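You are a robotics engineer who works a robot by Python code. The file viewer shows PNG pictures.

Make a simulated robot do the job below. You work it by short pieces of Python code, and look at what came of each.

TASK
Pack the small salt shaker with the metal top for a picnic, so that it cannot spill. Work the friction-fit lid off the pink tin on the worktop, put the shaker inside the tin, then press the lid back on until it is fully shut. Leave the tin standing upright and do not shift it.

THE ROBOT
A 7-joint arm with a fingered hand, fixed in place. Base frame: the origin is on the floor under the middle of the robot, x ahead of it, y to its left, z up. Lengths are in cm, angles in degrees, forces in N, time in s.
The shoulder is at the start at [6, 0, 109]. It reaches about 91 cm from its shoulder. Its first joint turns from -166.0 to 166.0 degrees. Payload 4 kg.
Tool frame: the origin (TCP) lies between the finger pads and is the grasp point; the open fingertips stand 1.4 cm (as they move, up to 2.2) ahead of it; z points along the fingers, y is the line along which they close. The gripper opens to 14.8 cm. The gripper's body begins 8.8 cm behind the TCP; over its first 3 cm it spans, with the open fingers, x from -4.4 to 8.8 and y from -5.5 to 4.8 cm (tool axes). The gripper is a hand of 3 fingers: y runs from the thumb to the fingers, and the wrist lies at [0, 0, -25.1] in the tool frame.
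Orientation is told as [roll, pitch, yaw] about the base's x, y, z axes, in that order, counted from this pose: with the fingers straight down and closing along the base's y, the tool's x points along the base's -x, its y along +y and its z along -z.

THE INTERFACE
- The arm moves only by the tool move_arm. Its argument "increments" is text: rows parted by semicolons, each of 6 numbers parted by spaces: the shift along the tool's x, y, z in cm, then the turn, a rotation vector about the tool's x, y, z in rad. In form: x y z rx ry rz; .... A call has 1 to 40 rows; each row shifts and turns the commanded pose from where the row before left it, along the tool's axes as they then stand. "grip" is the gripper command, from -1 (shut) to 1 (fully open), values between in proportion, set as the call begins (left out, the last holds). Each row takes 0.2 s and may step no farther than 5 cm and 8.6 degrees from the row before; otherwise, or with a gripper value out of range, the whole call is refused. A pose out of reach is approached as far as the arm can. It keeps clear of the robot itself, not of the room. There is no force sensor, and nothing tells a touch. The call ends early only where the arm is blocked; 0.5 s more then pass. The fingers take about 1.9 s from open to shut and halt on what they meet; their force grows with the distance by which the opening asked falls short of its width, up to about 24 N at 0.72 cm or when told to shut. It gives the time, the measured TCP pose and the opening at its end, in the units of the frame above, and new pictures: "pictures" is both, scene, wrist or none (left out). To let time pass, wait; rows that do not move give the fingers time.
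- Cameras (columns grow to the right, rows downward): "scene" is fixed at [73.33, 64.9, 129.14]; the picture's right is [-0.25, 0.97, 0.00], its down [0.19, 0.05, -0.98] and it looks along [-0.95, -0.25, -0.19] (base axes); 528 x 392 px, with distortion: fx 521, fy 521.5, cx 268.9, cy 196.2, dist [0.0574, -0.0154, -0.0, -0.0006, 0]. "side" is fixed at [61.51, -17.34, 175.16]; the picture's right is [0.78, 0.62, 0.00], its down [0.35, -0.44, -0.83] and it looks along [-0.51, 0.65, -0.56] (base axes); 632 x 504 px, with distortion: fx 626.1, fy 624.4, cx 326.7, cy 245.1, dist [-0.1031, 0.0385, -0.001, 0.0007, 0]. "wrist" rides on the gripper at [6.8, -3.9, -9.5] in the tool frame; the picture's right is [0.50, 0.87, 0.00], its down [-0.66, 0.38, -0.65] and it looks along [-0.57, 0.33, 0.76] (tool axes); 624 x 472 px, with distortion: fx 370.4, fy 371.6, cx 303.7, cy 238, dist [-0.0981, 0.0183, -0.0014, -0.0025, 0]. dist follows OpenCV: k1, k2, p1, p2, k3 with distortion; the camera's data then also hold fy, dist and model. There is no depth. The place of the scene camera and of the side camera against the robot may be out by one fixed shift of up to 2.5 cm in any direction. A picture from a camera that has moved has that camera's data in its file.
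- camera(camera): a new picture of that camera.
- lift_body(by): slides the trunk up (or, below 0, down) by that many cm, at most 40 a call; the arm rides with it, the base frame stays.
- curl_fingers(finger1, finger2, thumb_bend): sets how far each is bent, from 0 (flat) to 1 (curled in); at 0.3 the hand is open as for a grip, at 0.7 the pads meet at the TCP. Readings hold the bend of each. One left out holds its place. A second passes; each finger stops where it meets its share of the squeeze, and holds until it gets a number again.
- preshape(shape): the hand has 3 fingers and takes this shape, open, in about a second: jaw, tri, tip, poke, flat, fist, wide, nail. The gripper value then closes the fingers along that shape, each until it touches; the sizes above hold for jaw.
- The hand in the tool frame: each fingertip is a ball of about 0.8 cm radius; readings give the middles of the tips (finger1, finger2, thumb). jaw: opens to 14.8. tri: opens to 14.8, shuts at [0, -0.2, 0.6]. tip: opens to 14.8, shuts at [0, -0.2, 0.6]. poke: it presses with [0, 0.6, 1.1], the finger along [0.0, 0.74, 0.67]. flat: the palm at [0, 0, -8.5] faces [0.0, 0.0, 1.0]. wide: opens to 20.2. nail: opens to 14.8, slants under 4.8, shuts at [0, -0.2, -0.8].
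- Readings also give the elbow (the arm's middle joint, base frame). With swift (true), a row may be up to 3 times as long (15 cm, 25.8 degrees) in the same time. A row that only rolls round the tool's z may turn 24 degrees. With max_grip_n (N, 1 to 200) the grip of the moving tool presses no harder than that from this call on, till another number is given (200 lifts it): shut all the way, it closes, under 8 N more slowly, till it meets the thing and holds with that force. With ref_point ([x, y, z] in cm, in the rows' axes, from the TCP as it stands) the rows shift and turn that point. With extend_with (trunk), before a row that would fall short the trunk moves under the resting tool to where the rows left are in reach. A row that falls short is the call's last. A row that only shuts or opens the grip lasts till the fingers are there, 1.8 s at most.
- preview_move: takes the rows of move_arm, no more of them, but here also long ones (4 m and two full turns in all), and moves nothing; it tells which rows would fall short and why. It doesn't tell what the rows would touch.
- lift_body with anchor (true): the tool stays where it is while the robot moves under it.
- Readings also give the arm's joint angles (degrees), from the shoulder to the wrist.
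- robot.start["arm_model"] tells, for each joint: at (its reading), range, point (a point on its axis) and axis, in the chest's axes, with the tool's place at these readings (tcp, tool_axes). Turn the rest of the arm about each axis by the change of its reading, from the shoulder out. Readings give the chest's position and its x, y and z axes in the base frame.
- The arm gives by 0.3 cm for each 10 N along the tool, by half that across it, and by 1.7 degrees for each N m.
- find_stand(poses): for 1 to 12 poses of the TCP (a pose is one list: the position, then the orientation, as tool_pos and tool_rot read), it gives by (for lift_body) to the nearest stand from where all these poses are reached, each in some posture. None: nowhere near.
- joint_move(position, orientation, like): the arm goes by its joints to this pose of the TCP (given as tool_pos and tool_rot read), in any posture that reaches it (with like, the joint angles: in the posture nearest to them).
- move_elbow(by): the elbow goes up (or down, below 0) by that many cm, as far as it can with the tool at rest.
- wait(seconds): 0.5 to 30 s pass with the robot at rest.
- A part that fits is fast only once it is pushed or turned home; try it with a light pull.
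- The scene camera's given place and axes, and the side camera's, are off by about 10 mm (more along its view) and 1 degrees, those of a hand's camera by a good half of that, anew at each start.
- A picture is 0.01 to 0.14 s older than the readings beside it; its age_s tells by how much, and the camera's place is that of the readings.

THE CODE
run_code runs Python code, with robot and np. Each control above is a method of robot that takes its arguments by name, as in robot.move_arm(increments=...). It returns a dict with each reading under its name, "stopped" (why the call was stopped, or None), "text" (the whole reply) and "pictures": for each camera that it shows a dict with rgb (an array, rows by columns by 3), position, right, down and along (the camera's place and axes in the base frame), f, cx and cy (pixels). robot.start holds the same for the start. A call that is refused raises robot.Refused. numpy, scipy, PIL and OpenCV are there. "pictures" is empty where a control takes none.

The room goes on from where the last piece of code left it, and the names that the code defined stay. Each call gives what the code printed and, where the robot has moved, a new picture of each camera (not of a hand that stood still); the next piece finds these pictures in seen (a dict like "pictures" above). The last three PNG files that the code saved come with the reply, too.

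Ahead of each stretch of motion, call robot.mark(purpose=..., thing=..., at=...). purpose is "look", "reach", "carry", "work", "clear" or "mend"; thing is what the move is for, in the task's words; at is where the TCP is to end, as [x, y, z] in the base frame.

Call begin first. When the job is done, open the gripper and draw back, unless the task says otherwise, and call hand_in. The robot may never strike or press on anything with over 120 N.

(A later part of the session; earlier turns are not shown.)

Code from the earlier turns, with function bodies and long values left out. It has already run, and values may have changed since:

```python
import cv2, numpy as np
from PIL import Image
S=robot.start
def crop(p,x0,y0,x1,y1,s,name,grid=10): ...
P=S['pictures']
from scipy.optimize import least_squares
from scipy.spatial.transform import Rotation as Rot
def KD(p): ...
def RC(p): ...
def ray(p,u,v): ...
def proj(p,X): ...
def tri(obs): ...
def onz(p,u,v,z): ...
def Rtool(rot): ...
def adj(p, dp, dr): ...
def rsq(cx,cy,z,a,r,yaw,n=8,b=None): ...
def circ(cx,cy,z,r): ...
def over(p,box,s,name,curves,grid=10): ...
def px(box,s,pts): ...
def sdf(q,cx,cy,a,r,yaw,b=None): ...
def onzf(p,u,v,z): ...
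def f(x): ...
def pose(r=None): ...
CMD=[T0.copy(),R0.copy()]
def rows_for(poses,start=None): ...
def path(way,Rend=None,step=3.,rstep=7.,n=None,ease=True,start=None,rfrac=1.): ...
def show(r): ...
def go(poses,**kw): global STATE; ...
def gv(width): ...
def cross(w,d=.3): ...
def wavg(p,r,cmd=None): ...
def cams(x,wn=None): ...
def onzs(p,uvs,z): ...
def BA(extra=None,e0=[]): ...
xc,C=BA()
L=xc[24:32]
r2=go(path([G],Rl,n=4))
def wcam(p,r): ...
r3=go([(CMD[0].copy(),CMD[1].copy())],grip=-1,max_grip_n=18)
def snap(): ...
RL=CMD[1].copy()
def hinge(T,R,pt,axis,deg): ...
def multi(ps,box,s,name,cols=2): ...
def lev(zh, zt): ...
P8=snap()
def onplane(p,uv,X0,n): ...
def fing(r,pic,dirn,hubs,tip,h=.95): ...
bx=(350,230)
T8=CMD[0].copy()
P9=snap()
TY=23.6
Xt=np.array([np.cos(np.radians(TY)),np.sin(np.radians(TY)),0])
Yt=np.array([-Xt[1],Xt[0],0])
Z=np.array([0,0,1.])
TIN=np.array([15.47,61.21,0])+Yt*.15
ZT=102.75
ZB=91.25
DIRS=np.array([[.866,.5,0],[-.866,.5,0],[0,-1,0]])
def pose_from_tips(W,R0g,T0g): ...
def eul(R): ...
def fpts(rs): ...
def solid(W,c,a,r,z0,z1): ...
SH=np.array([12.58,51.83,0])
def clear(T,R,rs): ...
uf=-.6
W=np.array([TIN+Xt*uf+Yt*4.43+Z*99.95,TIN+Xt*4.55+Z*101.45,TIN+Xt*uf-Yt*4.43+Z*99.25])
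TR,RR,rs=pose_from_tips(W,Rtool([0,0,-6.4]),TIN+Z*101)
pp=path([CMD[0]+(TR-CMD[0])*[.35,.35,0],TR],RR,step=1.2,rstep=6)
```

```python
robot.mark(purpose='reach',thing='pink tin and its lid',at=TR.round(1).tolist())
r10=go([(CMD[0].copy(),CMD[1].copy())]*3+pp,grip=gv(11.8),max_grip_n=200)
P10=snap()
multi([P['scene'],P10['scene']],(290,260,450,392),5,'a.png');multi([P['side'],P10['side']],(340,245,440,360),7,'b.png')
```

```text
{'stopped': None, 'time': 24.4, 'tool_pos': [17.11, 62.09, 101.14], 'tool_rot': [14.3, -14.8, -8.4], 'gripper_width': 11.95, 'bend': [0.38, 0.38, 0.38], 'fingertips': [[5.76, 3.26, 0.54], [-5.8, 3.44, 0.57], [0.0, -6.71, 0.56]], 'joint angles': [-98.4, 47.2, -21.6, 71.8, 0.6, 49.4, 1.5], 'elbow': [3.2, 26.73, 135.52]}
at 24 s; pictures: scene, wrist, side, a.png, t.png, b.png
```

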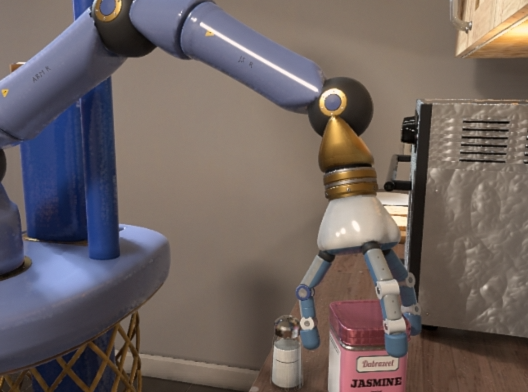

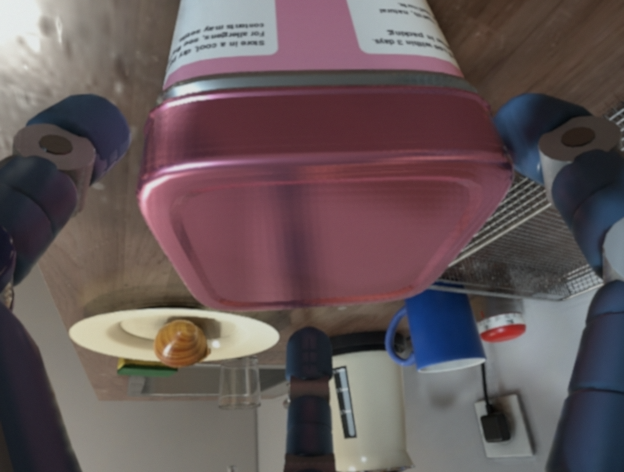

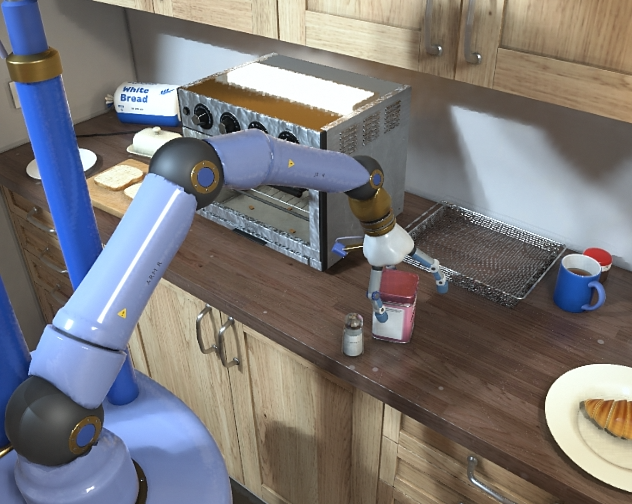

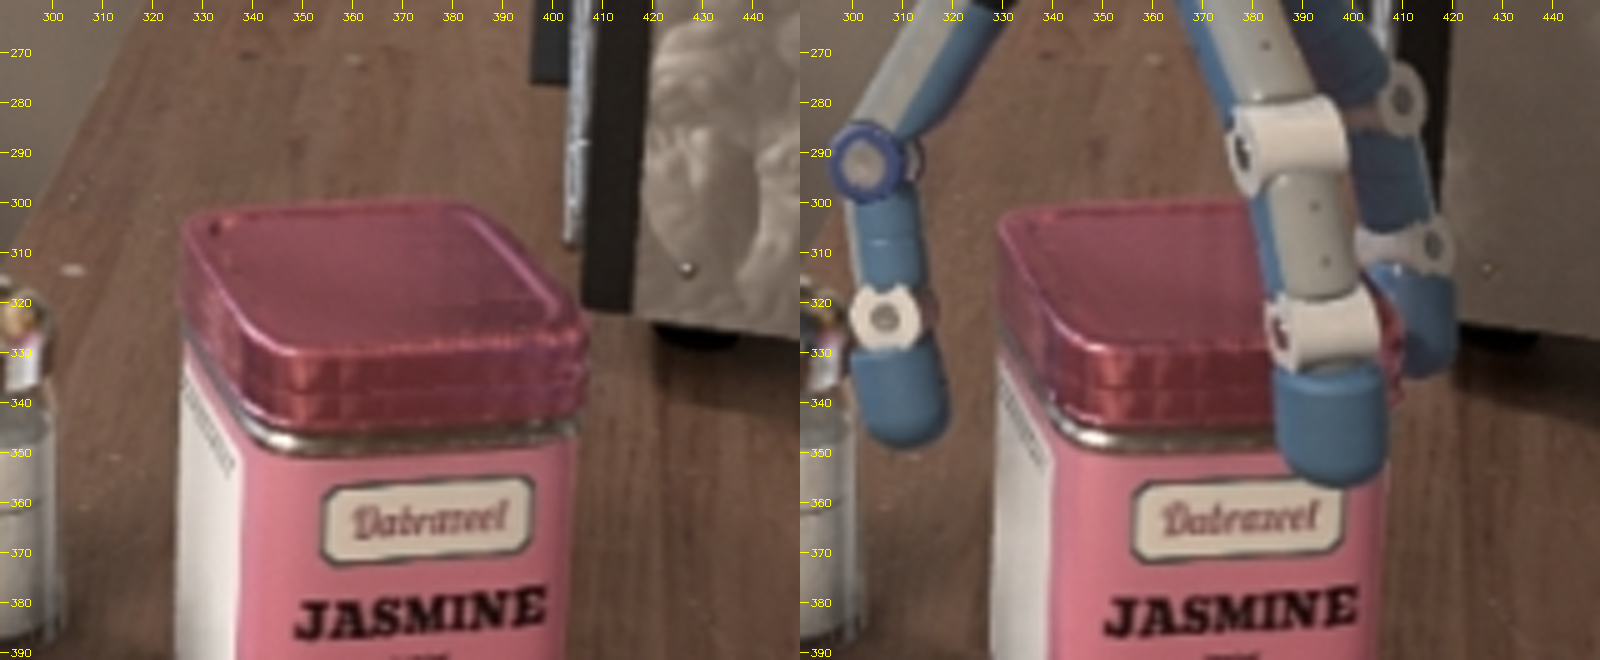

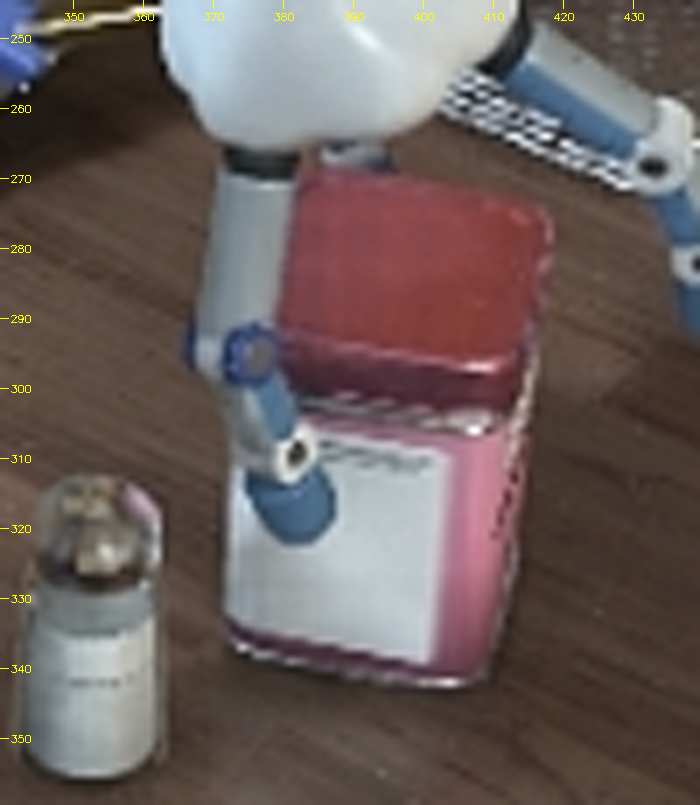

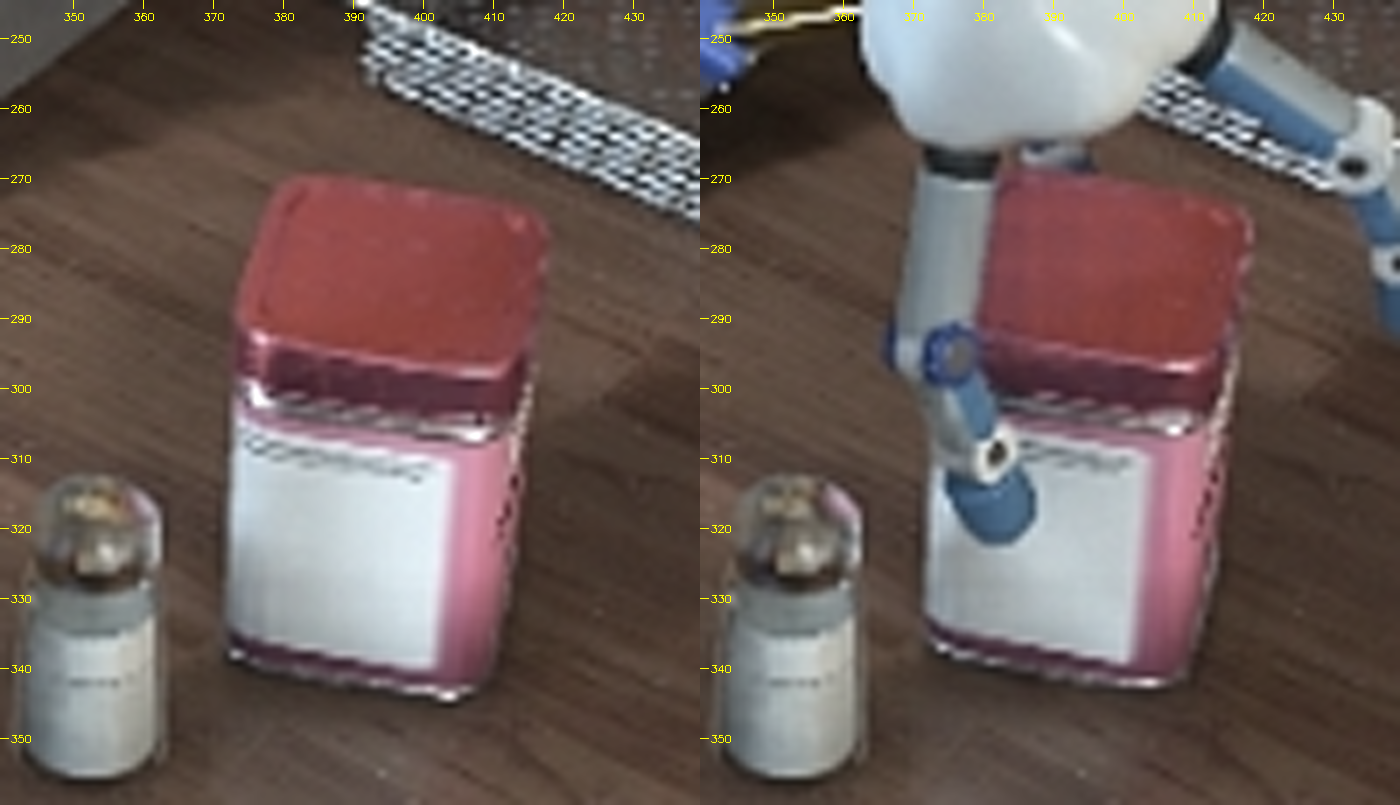

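```python
robot.mark(purpose='reach',thing='pink tin and its lid',at=TR.round(1).tolist())
r11=robot.curl_fingers(finger1=.58,finger2=.655,thumb_bend=.56);STATE=r11;show(r11);print(r11['text'])
P11=snap()
crop(P11['scene'],290,220,460,392,6,'a.png');crop(P11['side'],350,230,460,350,9,'b.png')
T,R=pose(r11);Wt=T+np.array(r11['fingertips'])@R.T;print(np.c_[(Wt-TIN)@Xt,(Wt-TIN)@Yt,Wt[:,2]].round(2))
```

```text
{'stopped': None, 'time': 26.2, 'tool_pos': [17.14, 62.07, 101.13], 'tool_rot': [14.2, -14.9, -8.3], 'gripper_width': 6.96, 'bend': [0.43, 0.56, 0.56], 'fingertips': [[4.74, 3.56, 0.61], [-2.78, 1.8, 0.87], [-0.04, -3.55, 0.65]], 'joint angles': [-98.4, 47.2, -21.7, 71.8, 0.5, 49.4, 1.5], 'elbow': [3.2, 26.73, 135.52]}
time: 26.2
tool_pos: [17.14, 62.07, 101.13]
tool_rot: [14.2, -14.9, -8.3]
gripper_width: 6.96
shape: fingers
bend: [0.43, 0.56, 0.56]
fingertips: [[4.74, 3.56, 0.61], [-2.78, 1.8, 0.87], [-0.04, -3.55, 0.65]]
joint angles: [-98.4, 47.2, -21.7, 71.8, 0.5, 49.4, 1.5]
elbow: [3.2, 26.73, 135.52]
trunk travel left (down, up): [-58.7, 0.3]
chest position: [0.04, 0.08, 115.31]
chest axes: [[1.0, 0.0, 0.0], [0.0, 1.0, -0.0004], [0.0, 0.0004, 1.0]]
[[ -0.17   5.49 100.18]
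 [  5.28   0.16 101.46]
 [  0.5   -3.04  99.69]]
at 26 s; pictures: scene, wrist, side, a.png, b.png
```

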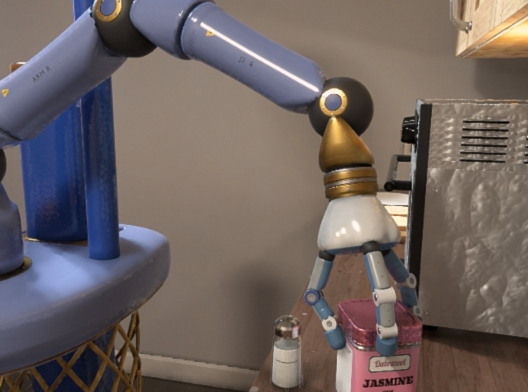

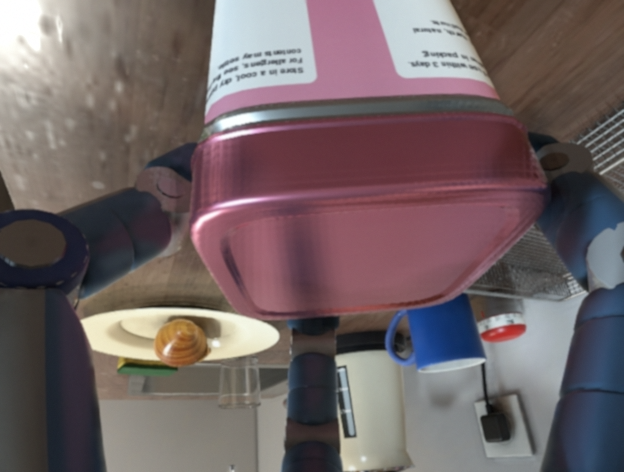

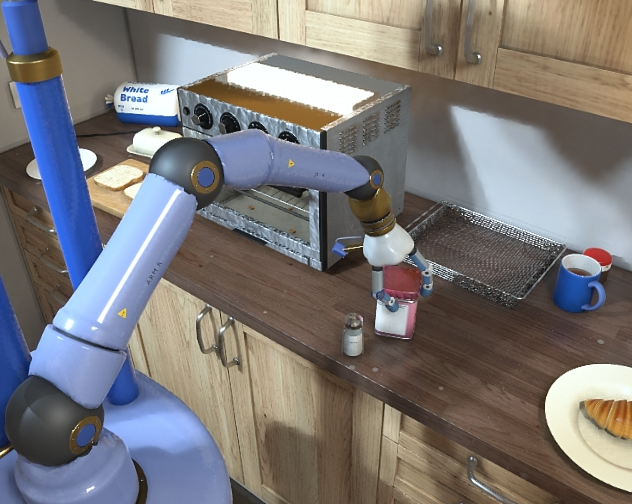

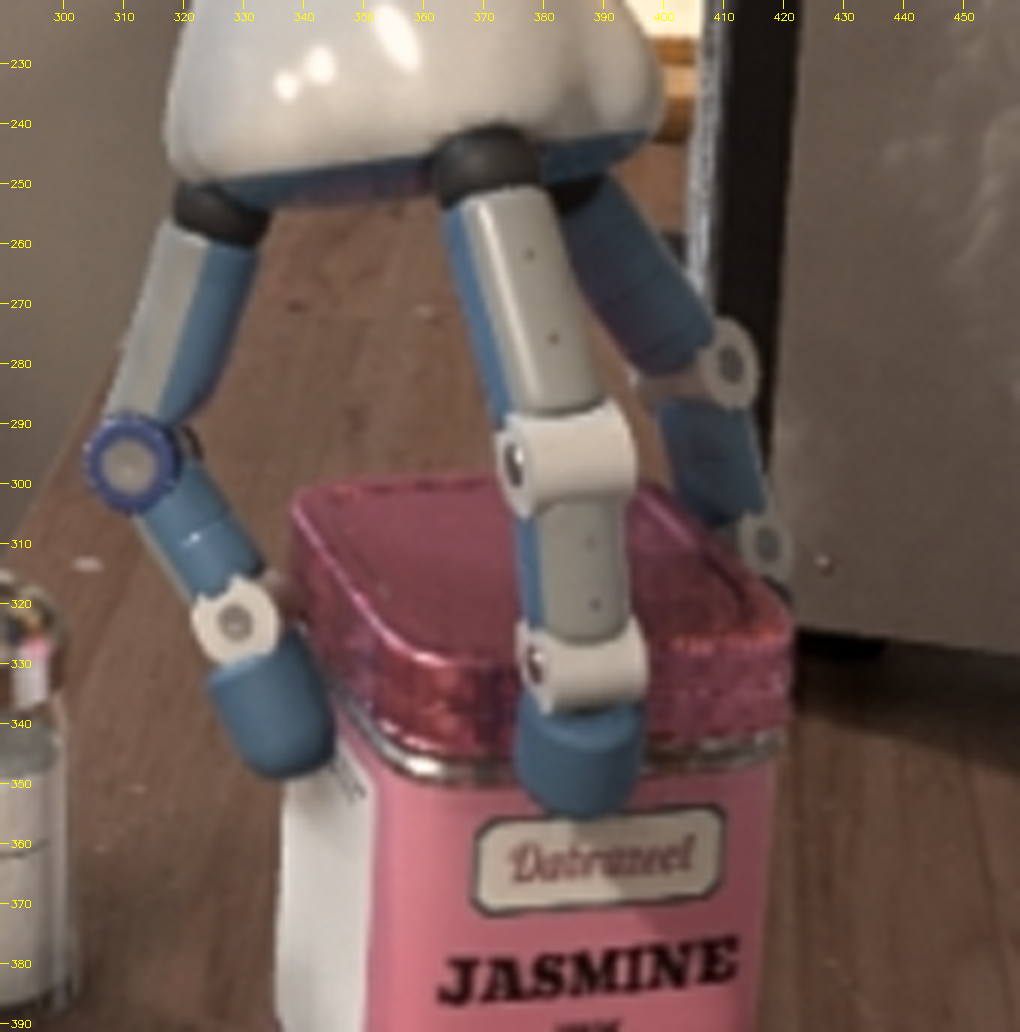

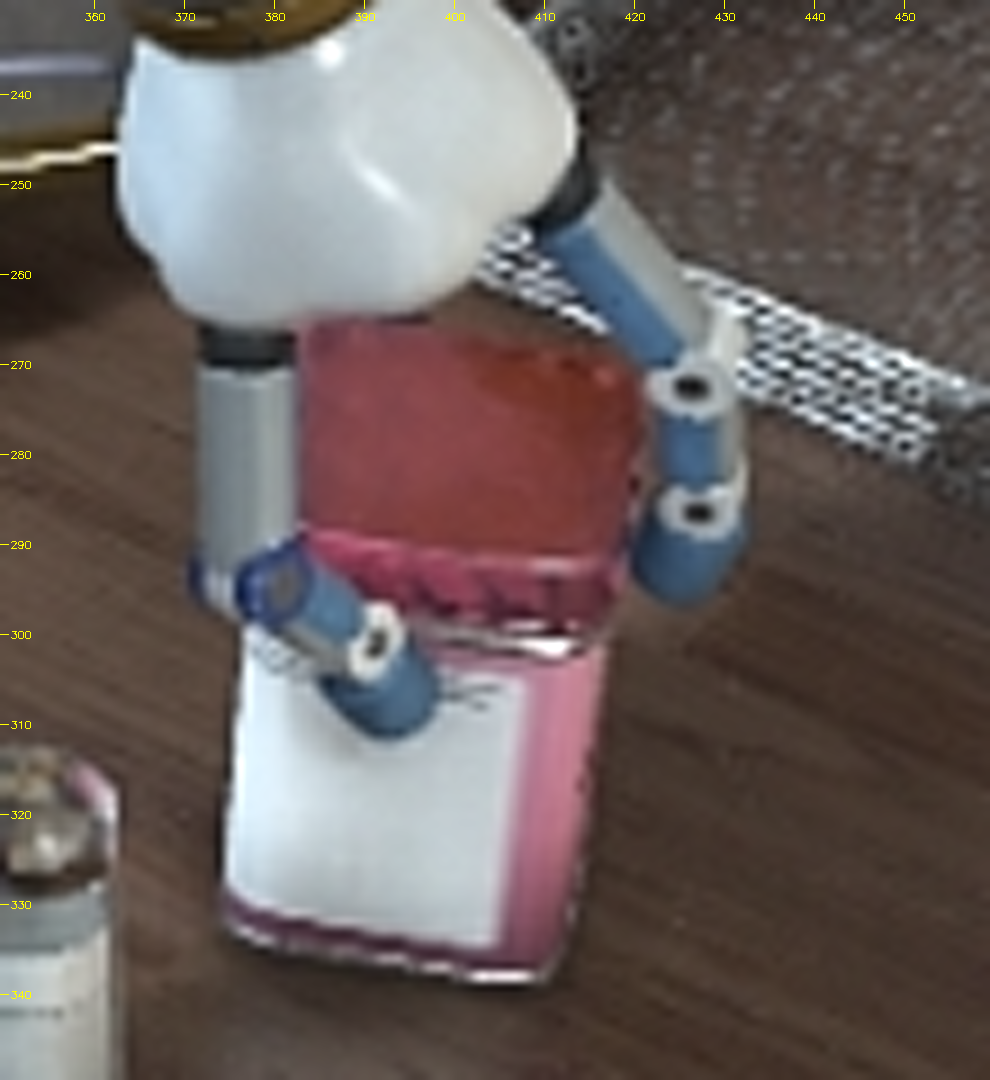

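```python
T00=np.array([L[0],L[1],xc[23]]);R00=np.c_[Xt,Yt,Z];AB=3.63
def face_pts(p,face,ur,zr,st=.08):
    u,z=np.meshgrid(np.arange(*ur,st),np.arange(*zr,st));u=u.ravel();z=z.ravel()
    return {'+x':np.c_[u*0+AB,u,z],'-y':np.c_[u,u*0-AB,z],'-x':np.c_[u*0-AB,u,z]}[face]
from scipy.ndimage import map_coordinates,gaussian_filter
def feat(p,s): 
    g=p['rgb'][...,1].astype(float);g=np.log(g+15);return gaussian_filter(g,s)-gaussian_filter(g,s*3+3)
def samp(F,uv): return map_coordinates(F,[uv[:,1],uv[:,0]],order=1,mode='nearest')
PATCH=[('scene','sc0',face_pts(0,'+x',(-2.6,2.6),(4.6,9.3))),('scene','sc0',face_pts(0,'-y',(-2.6,2.8),(5,9.2))),('side','sd0',face_pts(0,'-y',(-3,3),(0,9.3),.15))]
def track(Pn,x0=None,mask=None,verbose=True):
    x=np.zeros(6) if x0 is None else np.array(x0,float)
    for s in(4,2.5,1.5,.9):
        Fs={k:feat(Pn[k],s) for k in('scene','side')};F0={k:feat(P[k],s) for k in('scene','side')}
        refs=[samp(F0[k],proj(C[n],T00+q@R00.T)) for k,n,q in PATCH]
        def f(x):
            R=R00@Rot.from_rotvec(np.radians(x[3:])).as_matrix();T=T00+R00@x[:3];o=[]
            for (k,n,q),rf in zip(PATCH,refs):
                uv=proj(C[n],T+q@R.T);c=Pn[k]['rgb'][np.clip(uv[:,1].round().astype(int),0,Pn[k]['rgb'].shape[0]-1),uv[:,0].round().astype(int)].astype(float)
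                o.append(samp(Fs[k],uv)-rf)
            return np.r_[np.concatenate(o),x[3:]*.02]
        x=least_squares(f,x,loss='cauchy',f_scale=.06,diff_step=None,x_scale=[1,1,1,5,5,5]).x
    if verbose: print('tin base shift (Xt,Yt,z)',x[:3].round(2),'rot',x[3:].round(1))
    return x
def tincurves(x,dz=0):
    R=R00@Rot.from_rotvec(np.radians(x[3:])).as_matrix();T=T00+R00@x[:3];H=L[2]-xc[23]
    return [T+rsq(0,0,z,a,1.3,0)@R.T for z,a in((H-.08+dz,3.72),(H-1.75+dz,3.75),(.1,3.65))]
x10=track(P10,[0,.3,0,0,0,0]);x11=track(P11,[.6,1.1,0,-2,0,0])
def ov(Pn,x,r=None):
    over(dict(C['sc0'],rgb=Pn['scene']['rgb']),(300,270,450,392),7,'a.png',tincurves(x));over(dict(C['sd0'],rgb=Pn['side']['rgb']),(355,250,445,355),9,'b.png',tincurves(x))
    if r: over(wcam(Pn['wrist'],r),(100,0,624,380),2,'c.png',tincurves(x),grid=20)
ov(P11,x11,r11)
```

```text
tin base shift (Xt,Yt,z) [ 0.02  0.4  -0.04] rot [ 0.4 -0.5 -2. ]
tin base shift (Xt,Yt,z) [0.26 1.23 0.27] rot [-0.3  1.   2. ]
at 26 s; pictures: a.png, b.png, c.png
```

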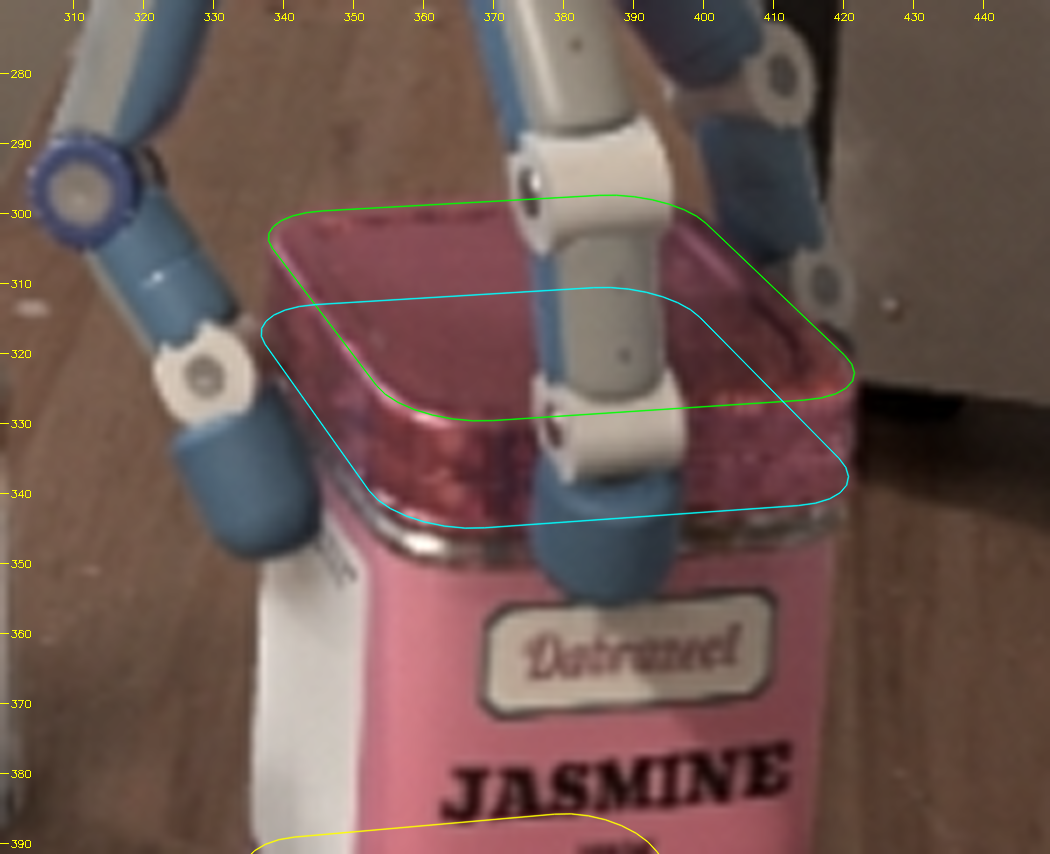

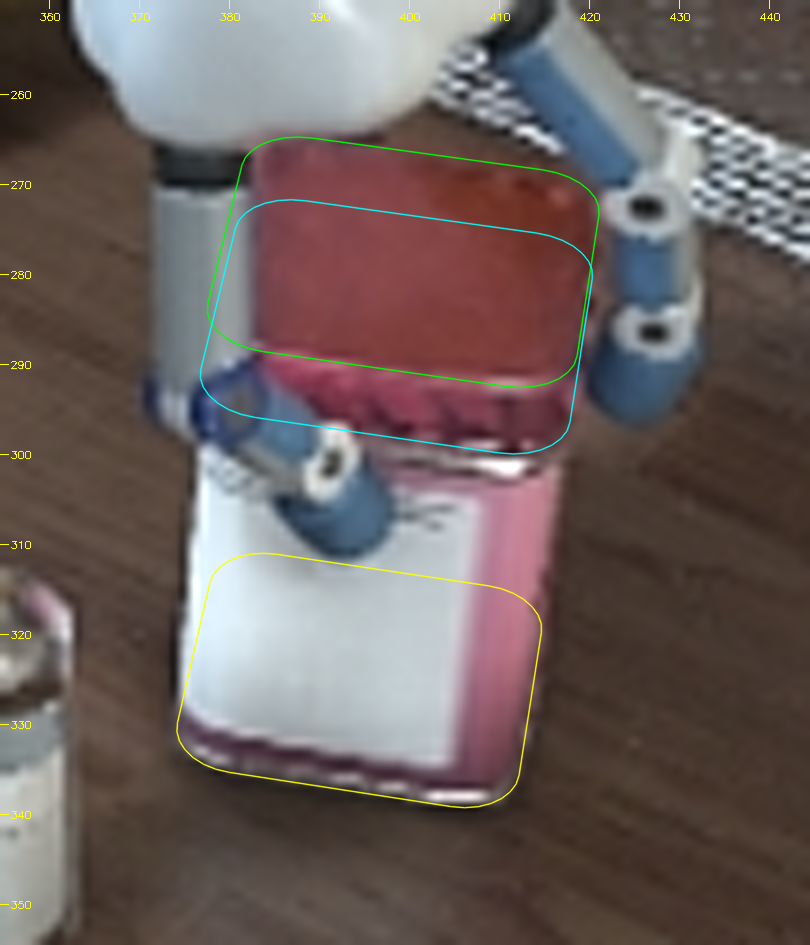

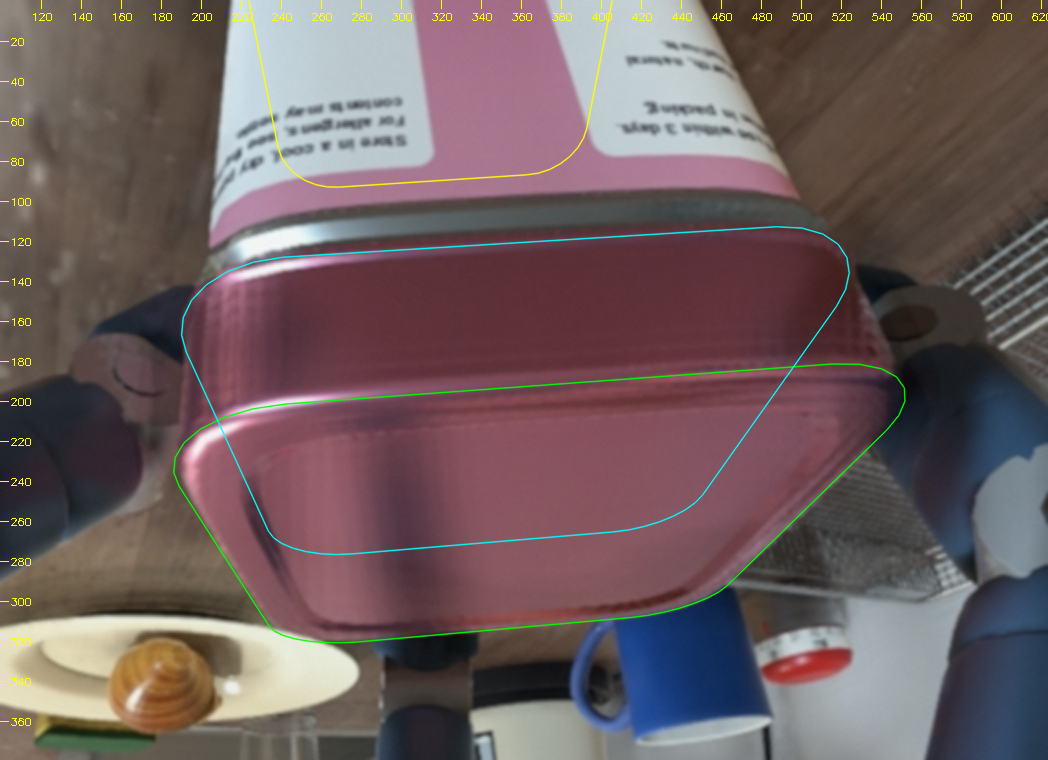

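```python
print(tri([(C['sc0'],386,345.5),(C['sd0'],425.3,291)]))
Tm,Rm=pose(r11);off=Tm-CMD[0]
piv=(Wt[0]+Wt[2])/2-off
Tb,Rb=CMD[0].copy(),CMD[1].copy()
def pry(deg,sh):
    Q=Rot.from_rotvec(-Yt*np.radians(deg)).as_matrix();return piv+Q@(Tb-piv)+sh,Q@Rb
back=-Yt*1.23-Xt*.42
pp=[pry(d,back*f-Z*z) for d,f,z in((.2,.3,0),(.6,.7,.05),(1,1,.2),(1.2,1,.45),(2,1,.62),(3.5,1,.7),(5,1,.7),(6.5,1,.7),(8,1,.7),(9.5,1,.7))]
print(robot.preview_move(increments=rows_for(pp))['text'])
robot.mark(purpose='work',thing='lid of the pink tin',at=pp[-1][0].round(1).tolist())
r12=go(pp);print(pp[-1][0],eul(pp[-1][1]))
P12=snap();x12=track(P12);ov(P12,x12,r12)
T,R=pose(r12);W12=T+np.array(r12['fingertips'])@R.T;print(np.c_[(W12-T00)@Xt,(W12-T00)@Yt,W12[:,2]].round(2))
```

```text
(array([ 20.29,  63.67, 101.87]), [0.01, 0.01])
every row is in reach
fingertips at the last pose, as now bent (base frame): [[13.1, 64.9, 99.4], [20.0, 62.2, 101.5], [17.2, 57.4, 98.9]]
{'stopped': None, 'time': 28.6, 'tool_pos': [16.97, 60.54, 100.82], 'tool_rot': [19.2, -22.1, -9.8], 'gripper_width': 6.84, 'bend': [0.43, 0.55, 0.56], 'fingertips': [[4.74, 3.56, 0.61], [-2.81, 1.85, 0.97], [0.02, -3.34, 0.63]], 'joint angles': [-107.4, 45.0, -28.6, 82.3, -6.2, 39.8, 9.6], 'elbow': [0.09, 25.43, 136.7]}
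[ 16.79798863  60.61385507 100.58113066] [ 19.40427204 -22.71926481 -10.11567749]
tin base shift (Xt,Yt,z) [0.05 0.25 0.1 ] rot [ 0.3 -2.4  3.1]
[[ -0.79   4.3   99.59]
 [  4.51  -0.99 101.59]
 [  0.    -4.02  99.24]]
at 29 s; pictures: scene, wrist, side, a.png, b.png, c.png
```

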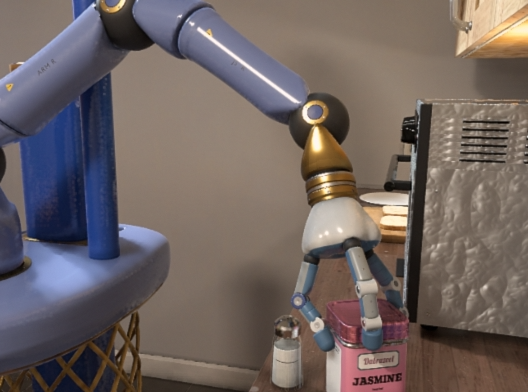

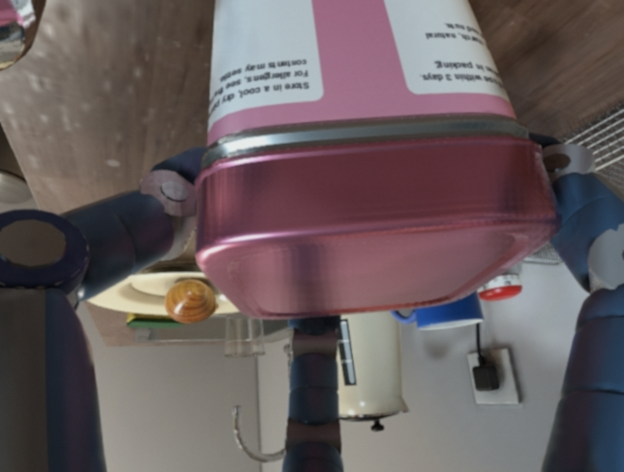

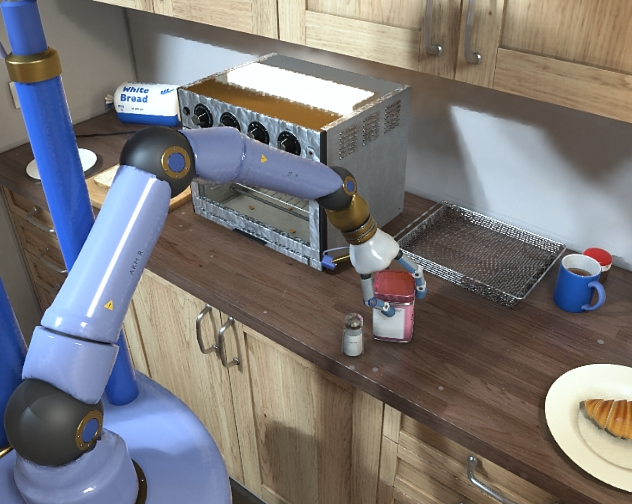

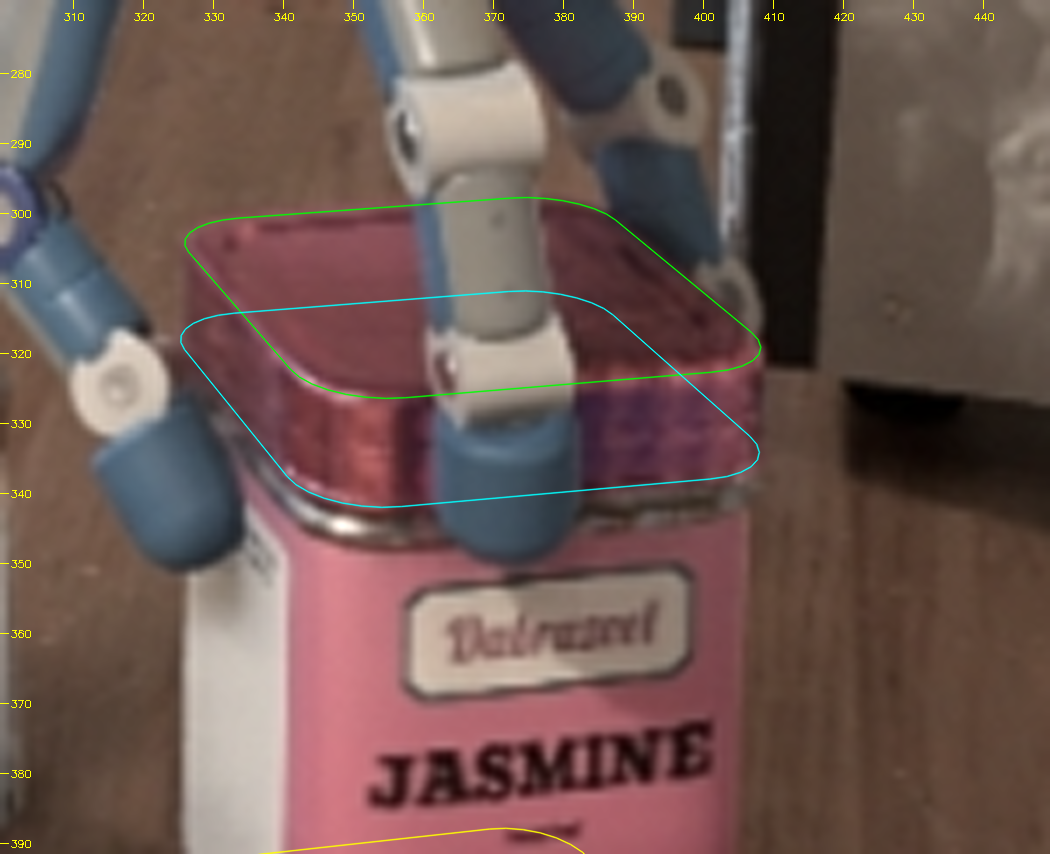

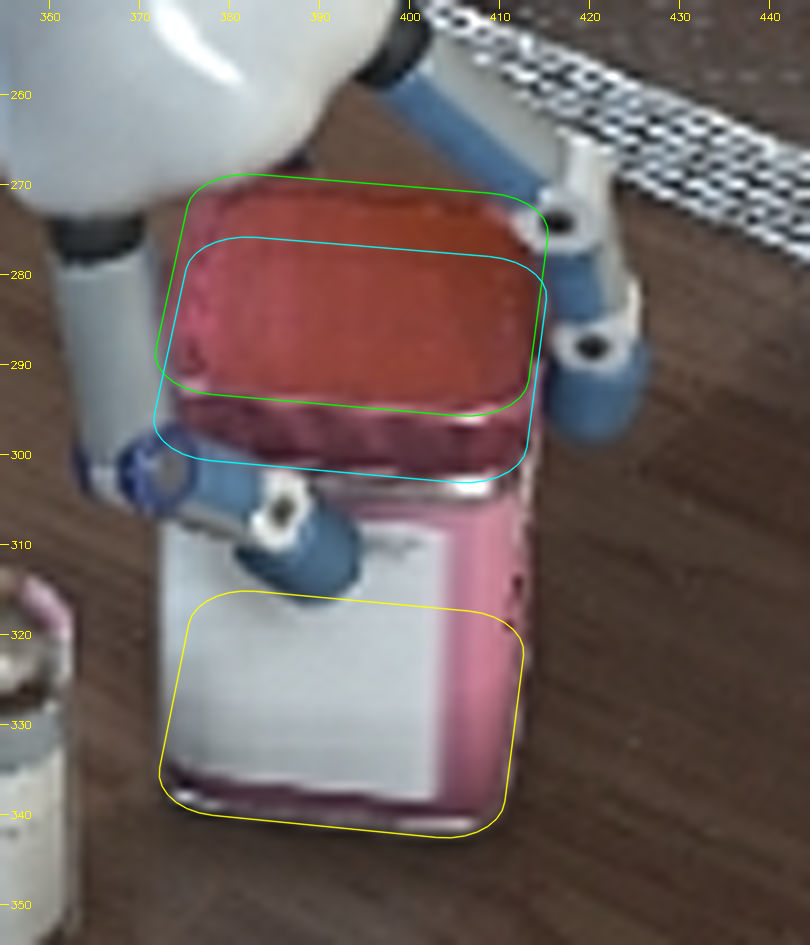

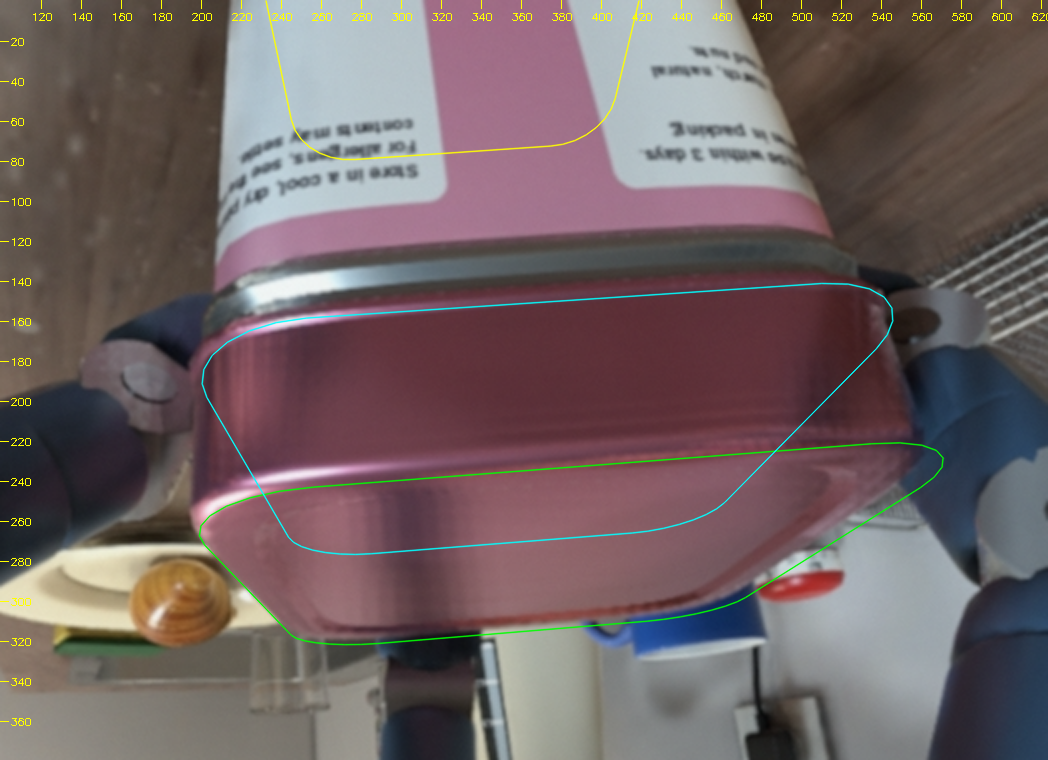

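```python
multi([P11['side'],P12['side']],(395,262,440,312),16,'a.png')
multi([P10['wrist'],P11['wrist'],P12['wrist']],(130,40,580,340),2,'b.png')
print(tri([(C['sc0'],372,340),(C['sd0'],420.5,293)]))
print(r12['text'])
```

```text
(array([ 20.08,  62.28, 102.17]), [0.0, 0.0])
time: 28.6
tool_pos: [16.97, 60.54, 100.82]
tool_rot: [19.2, -22.1, -9.8]
gripper_width: 6.84
shape: fingers
bend: [0.43, 0.55, 0.56]
fingertips: [[4.74, 3.56, 0.61], [-2.81, 1.85, 0.97], [0.02, -3.34, 0.63]]
joint angles: [-107.4, 45.0, -28.6, 82.3, -6.2, 39.8, 9.6]
elbow: [0.09, 25.43, 136.7]
joints allow a turn about the tool's z of: [0.0, -210.0]
trunk travel left (down, up): [-58.7, 0.3]
chest position: [0.03, 0.03, 115.31]
chest axes: [[1.0, 0.0, 0.0001], [0.0, 1.0, 0.0001], [-0.0001, -0.0001, 1.0]]
at 29 s; pictures: a.png, t.png, b.png
```

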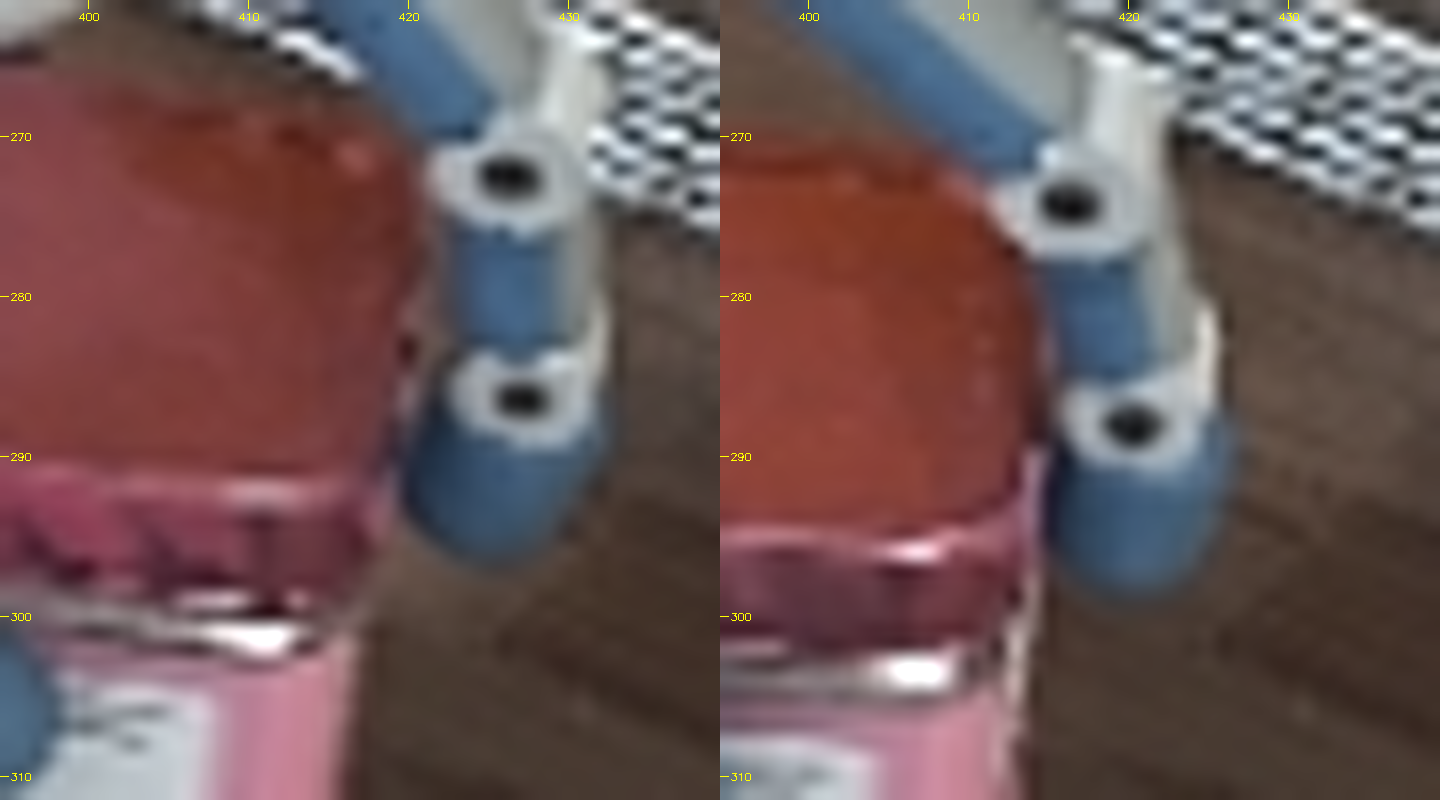

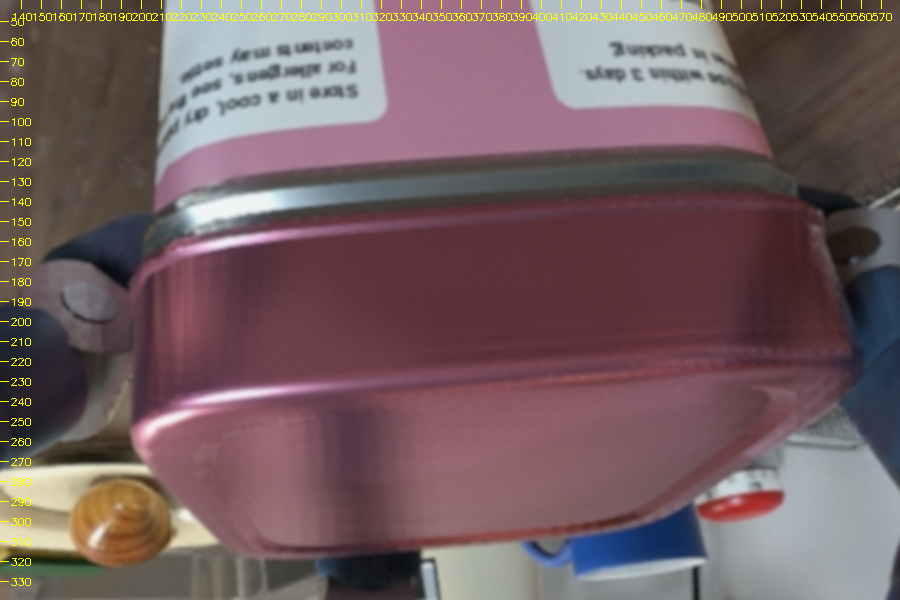

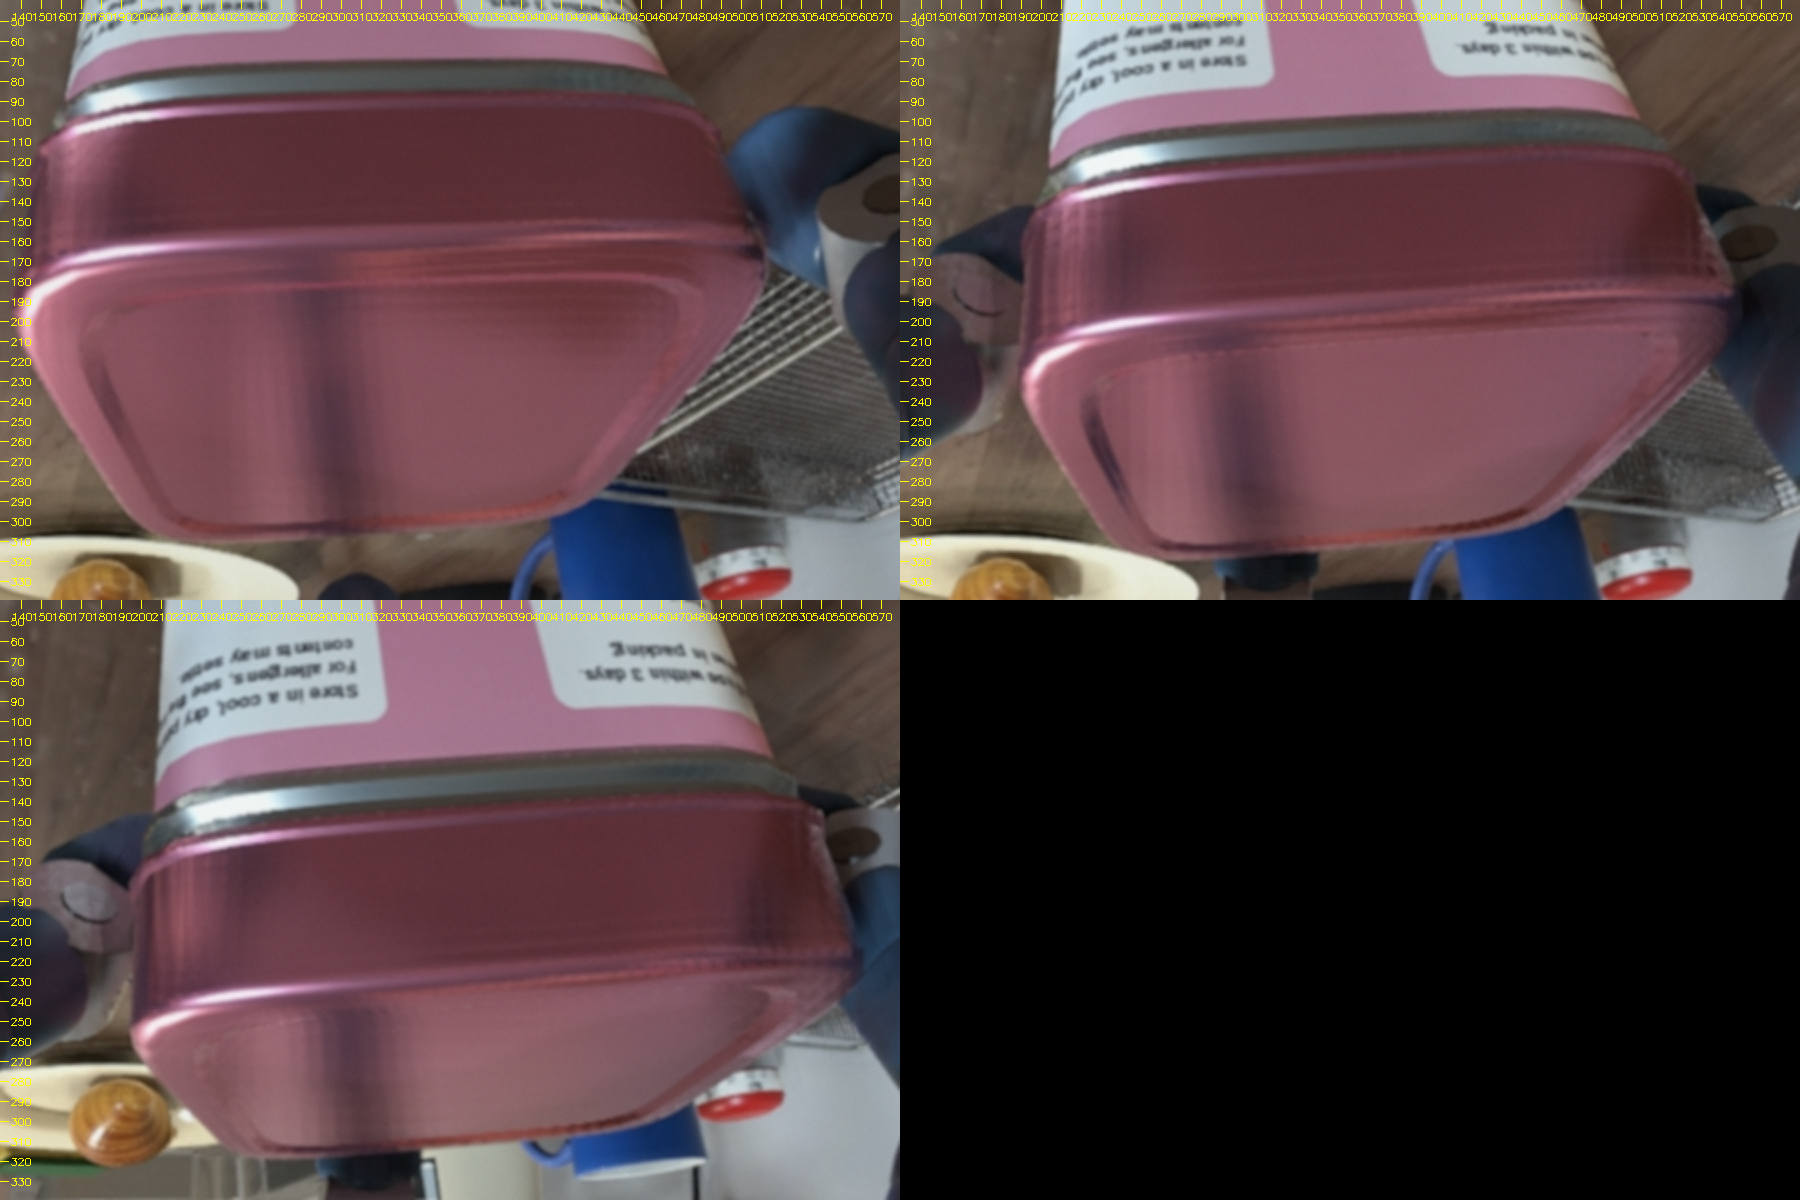

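```python
H=L[2]-xc[23]
def rect(pw,x,X=-3.68,s=100):
    R=R00@Rot.from_rotvec(np.radians(x[3:])).as_matrix();T=T00+R00@x[:3]
    u,z=np.meshgrid(np.arange(3.5,-3.5,-1/s),np.arange(H+.4,H-5.2,-1/s))
    uv=proj(pw,T+np.c_[u.ravel()*0+X,u.ravel(),z.ravel()]@R.T).reshape(*u.shape,2).astype(np.float32)
    return cv2.remap(pw['rgb'],uv[...,0],uv[...,1],cv2.INTER_CUBIC)
def wfit(pw,x,ref):
    x=np.array(x,float);u,z=np.meshgrid(np.arange(-2.6,2.6,.04),np.arange(H-4.6,H-2.35,.04));q=np.c_[u.ravel()*0-AB,u.ravel(),z.ravel()]
    def uvs(p,x): return proj(p,T00+R00@x[:3]+q@(R00@Rot.from_rotvec(np.radians(x[3:])).as_matrix()).T)
    x0=x.copy()
    for s in(6,3,1.5):
        rf=samp(feat(ref[0],s),uvs(*ref));F=feat(pw,s)
        x=least_squares(lambda x:np.r_[samp(F,uvs(pw,x))-rf,(x-x0)[3:]*.3],x,loss='cauchy',f_scale=.1,x_scale=[1,1,1,5,5,5]).x
    return x
w10,w11,w12=[wcam(p['wrist'],r) for p,r in((P10,r10),(P11,r11),(P12,r12))]
xa=wfit(w10,x10,(w11,x11));xb=wfit(w12,x12,(w11,x11));print(xa.round(2),xb.round(2))
ims=[rect(w10,xa),rect(w11,x11),rect(w12,xb)]
Image.fromarray(np.hstack([i[:,150:550] for i in ims])).save('a.png')
```

```text
[ 0.05  0.29 -0.01 -0.22 -0.44 -0.88] [ 0.01  0.05 -0.01 -0.1  -2.05  3.32]
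at 29 s; pictures: a.png
```

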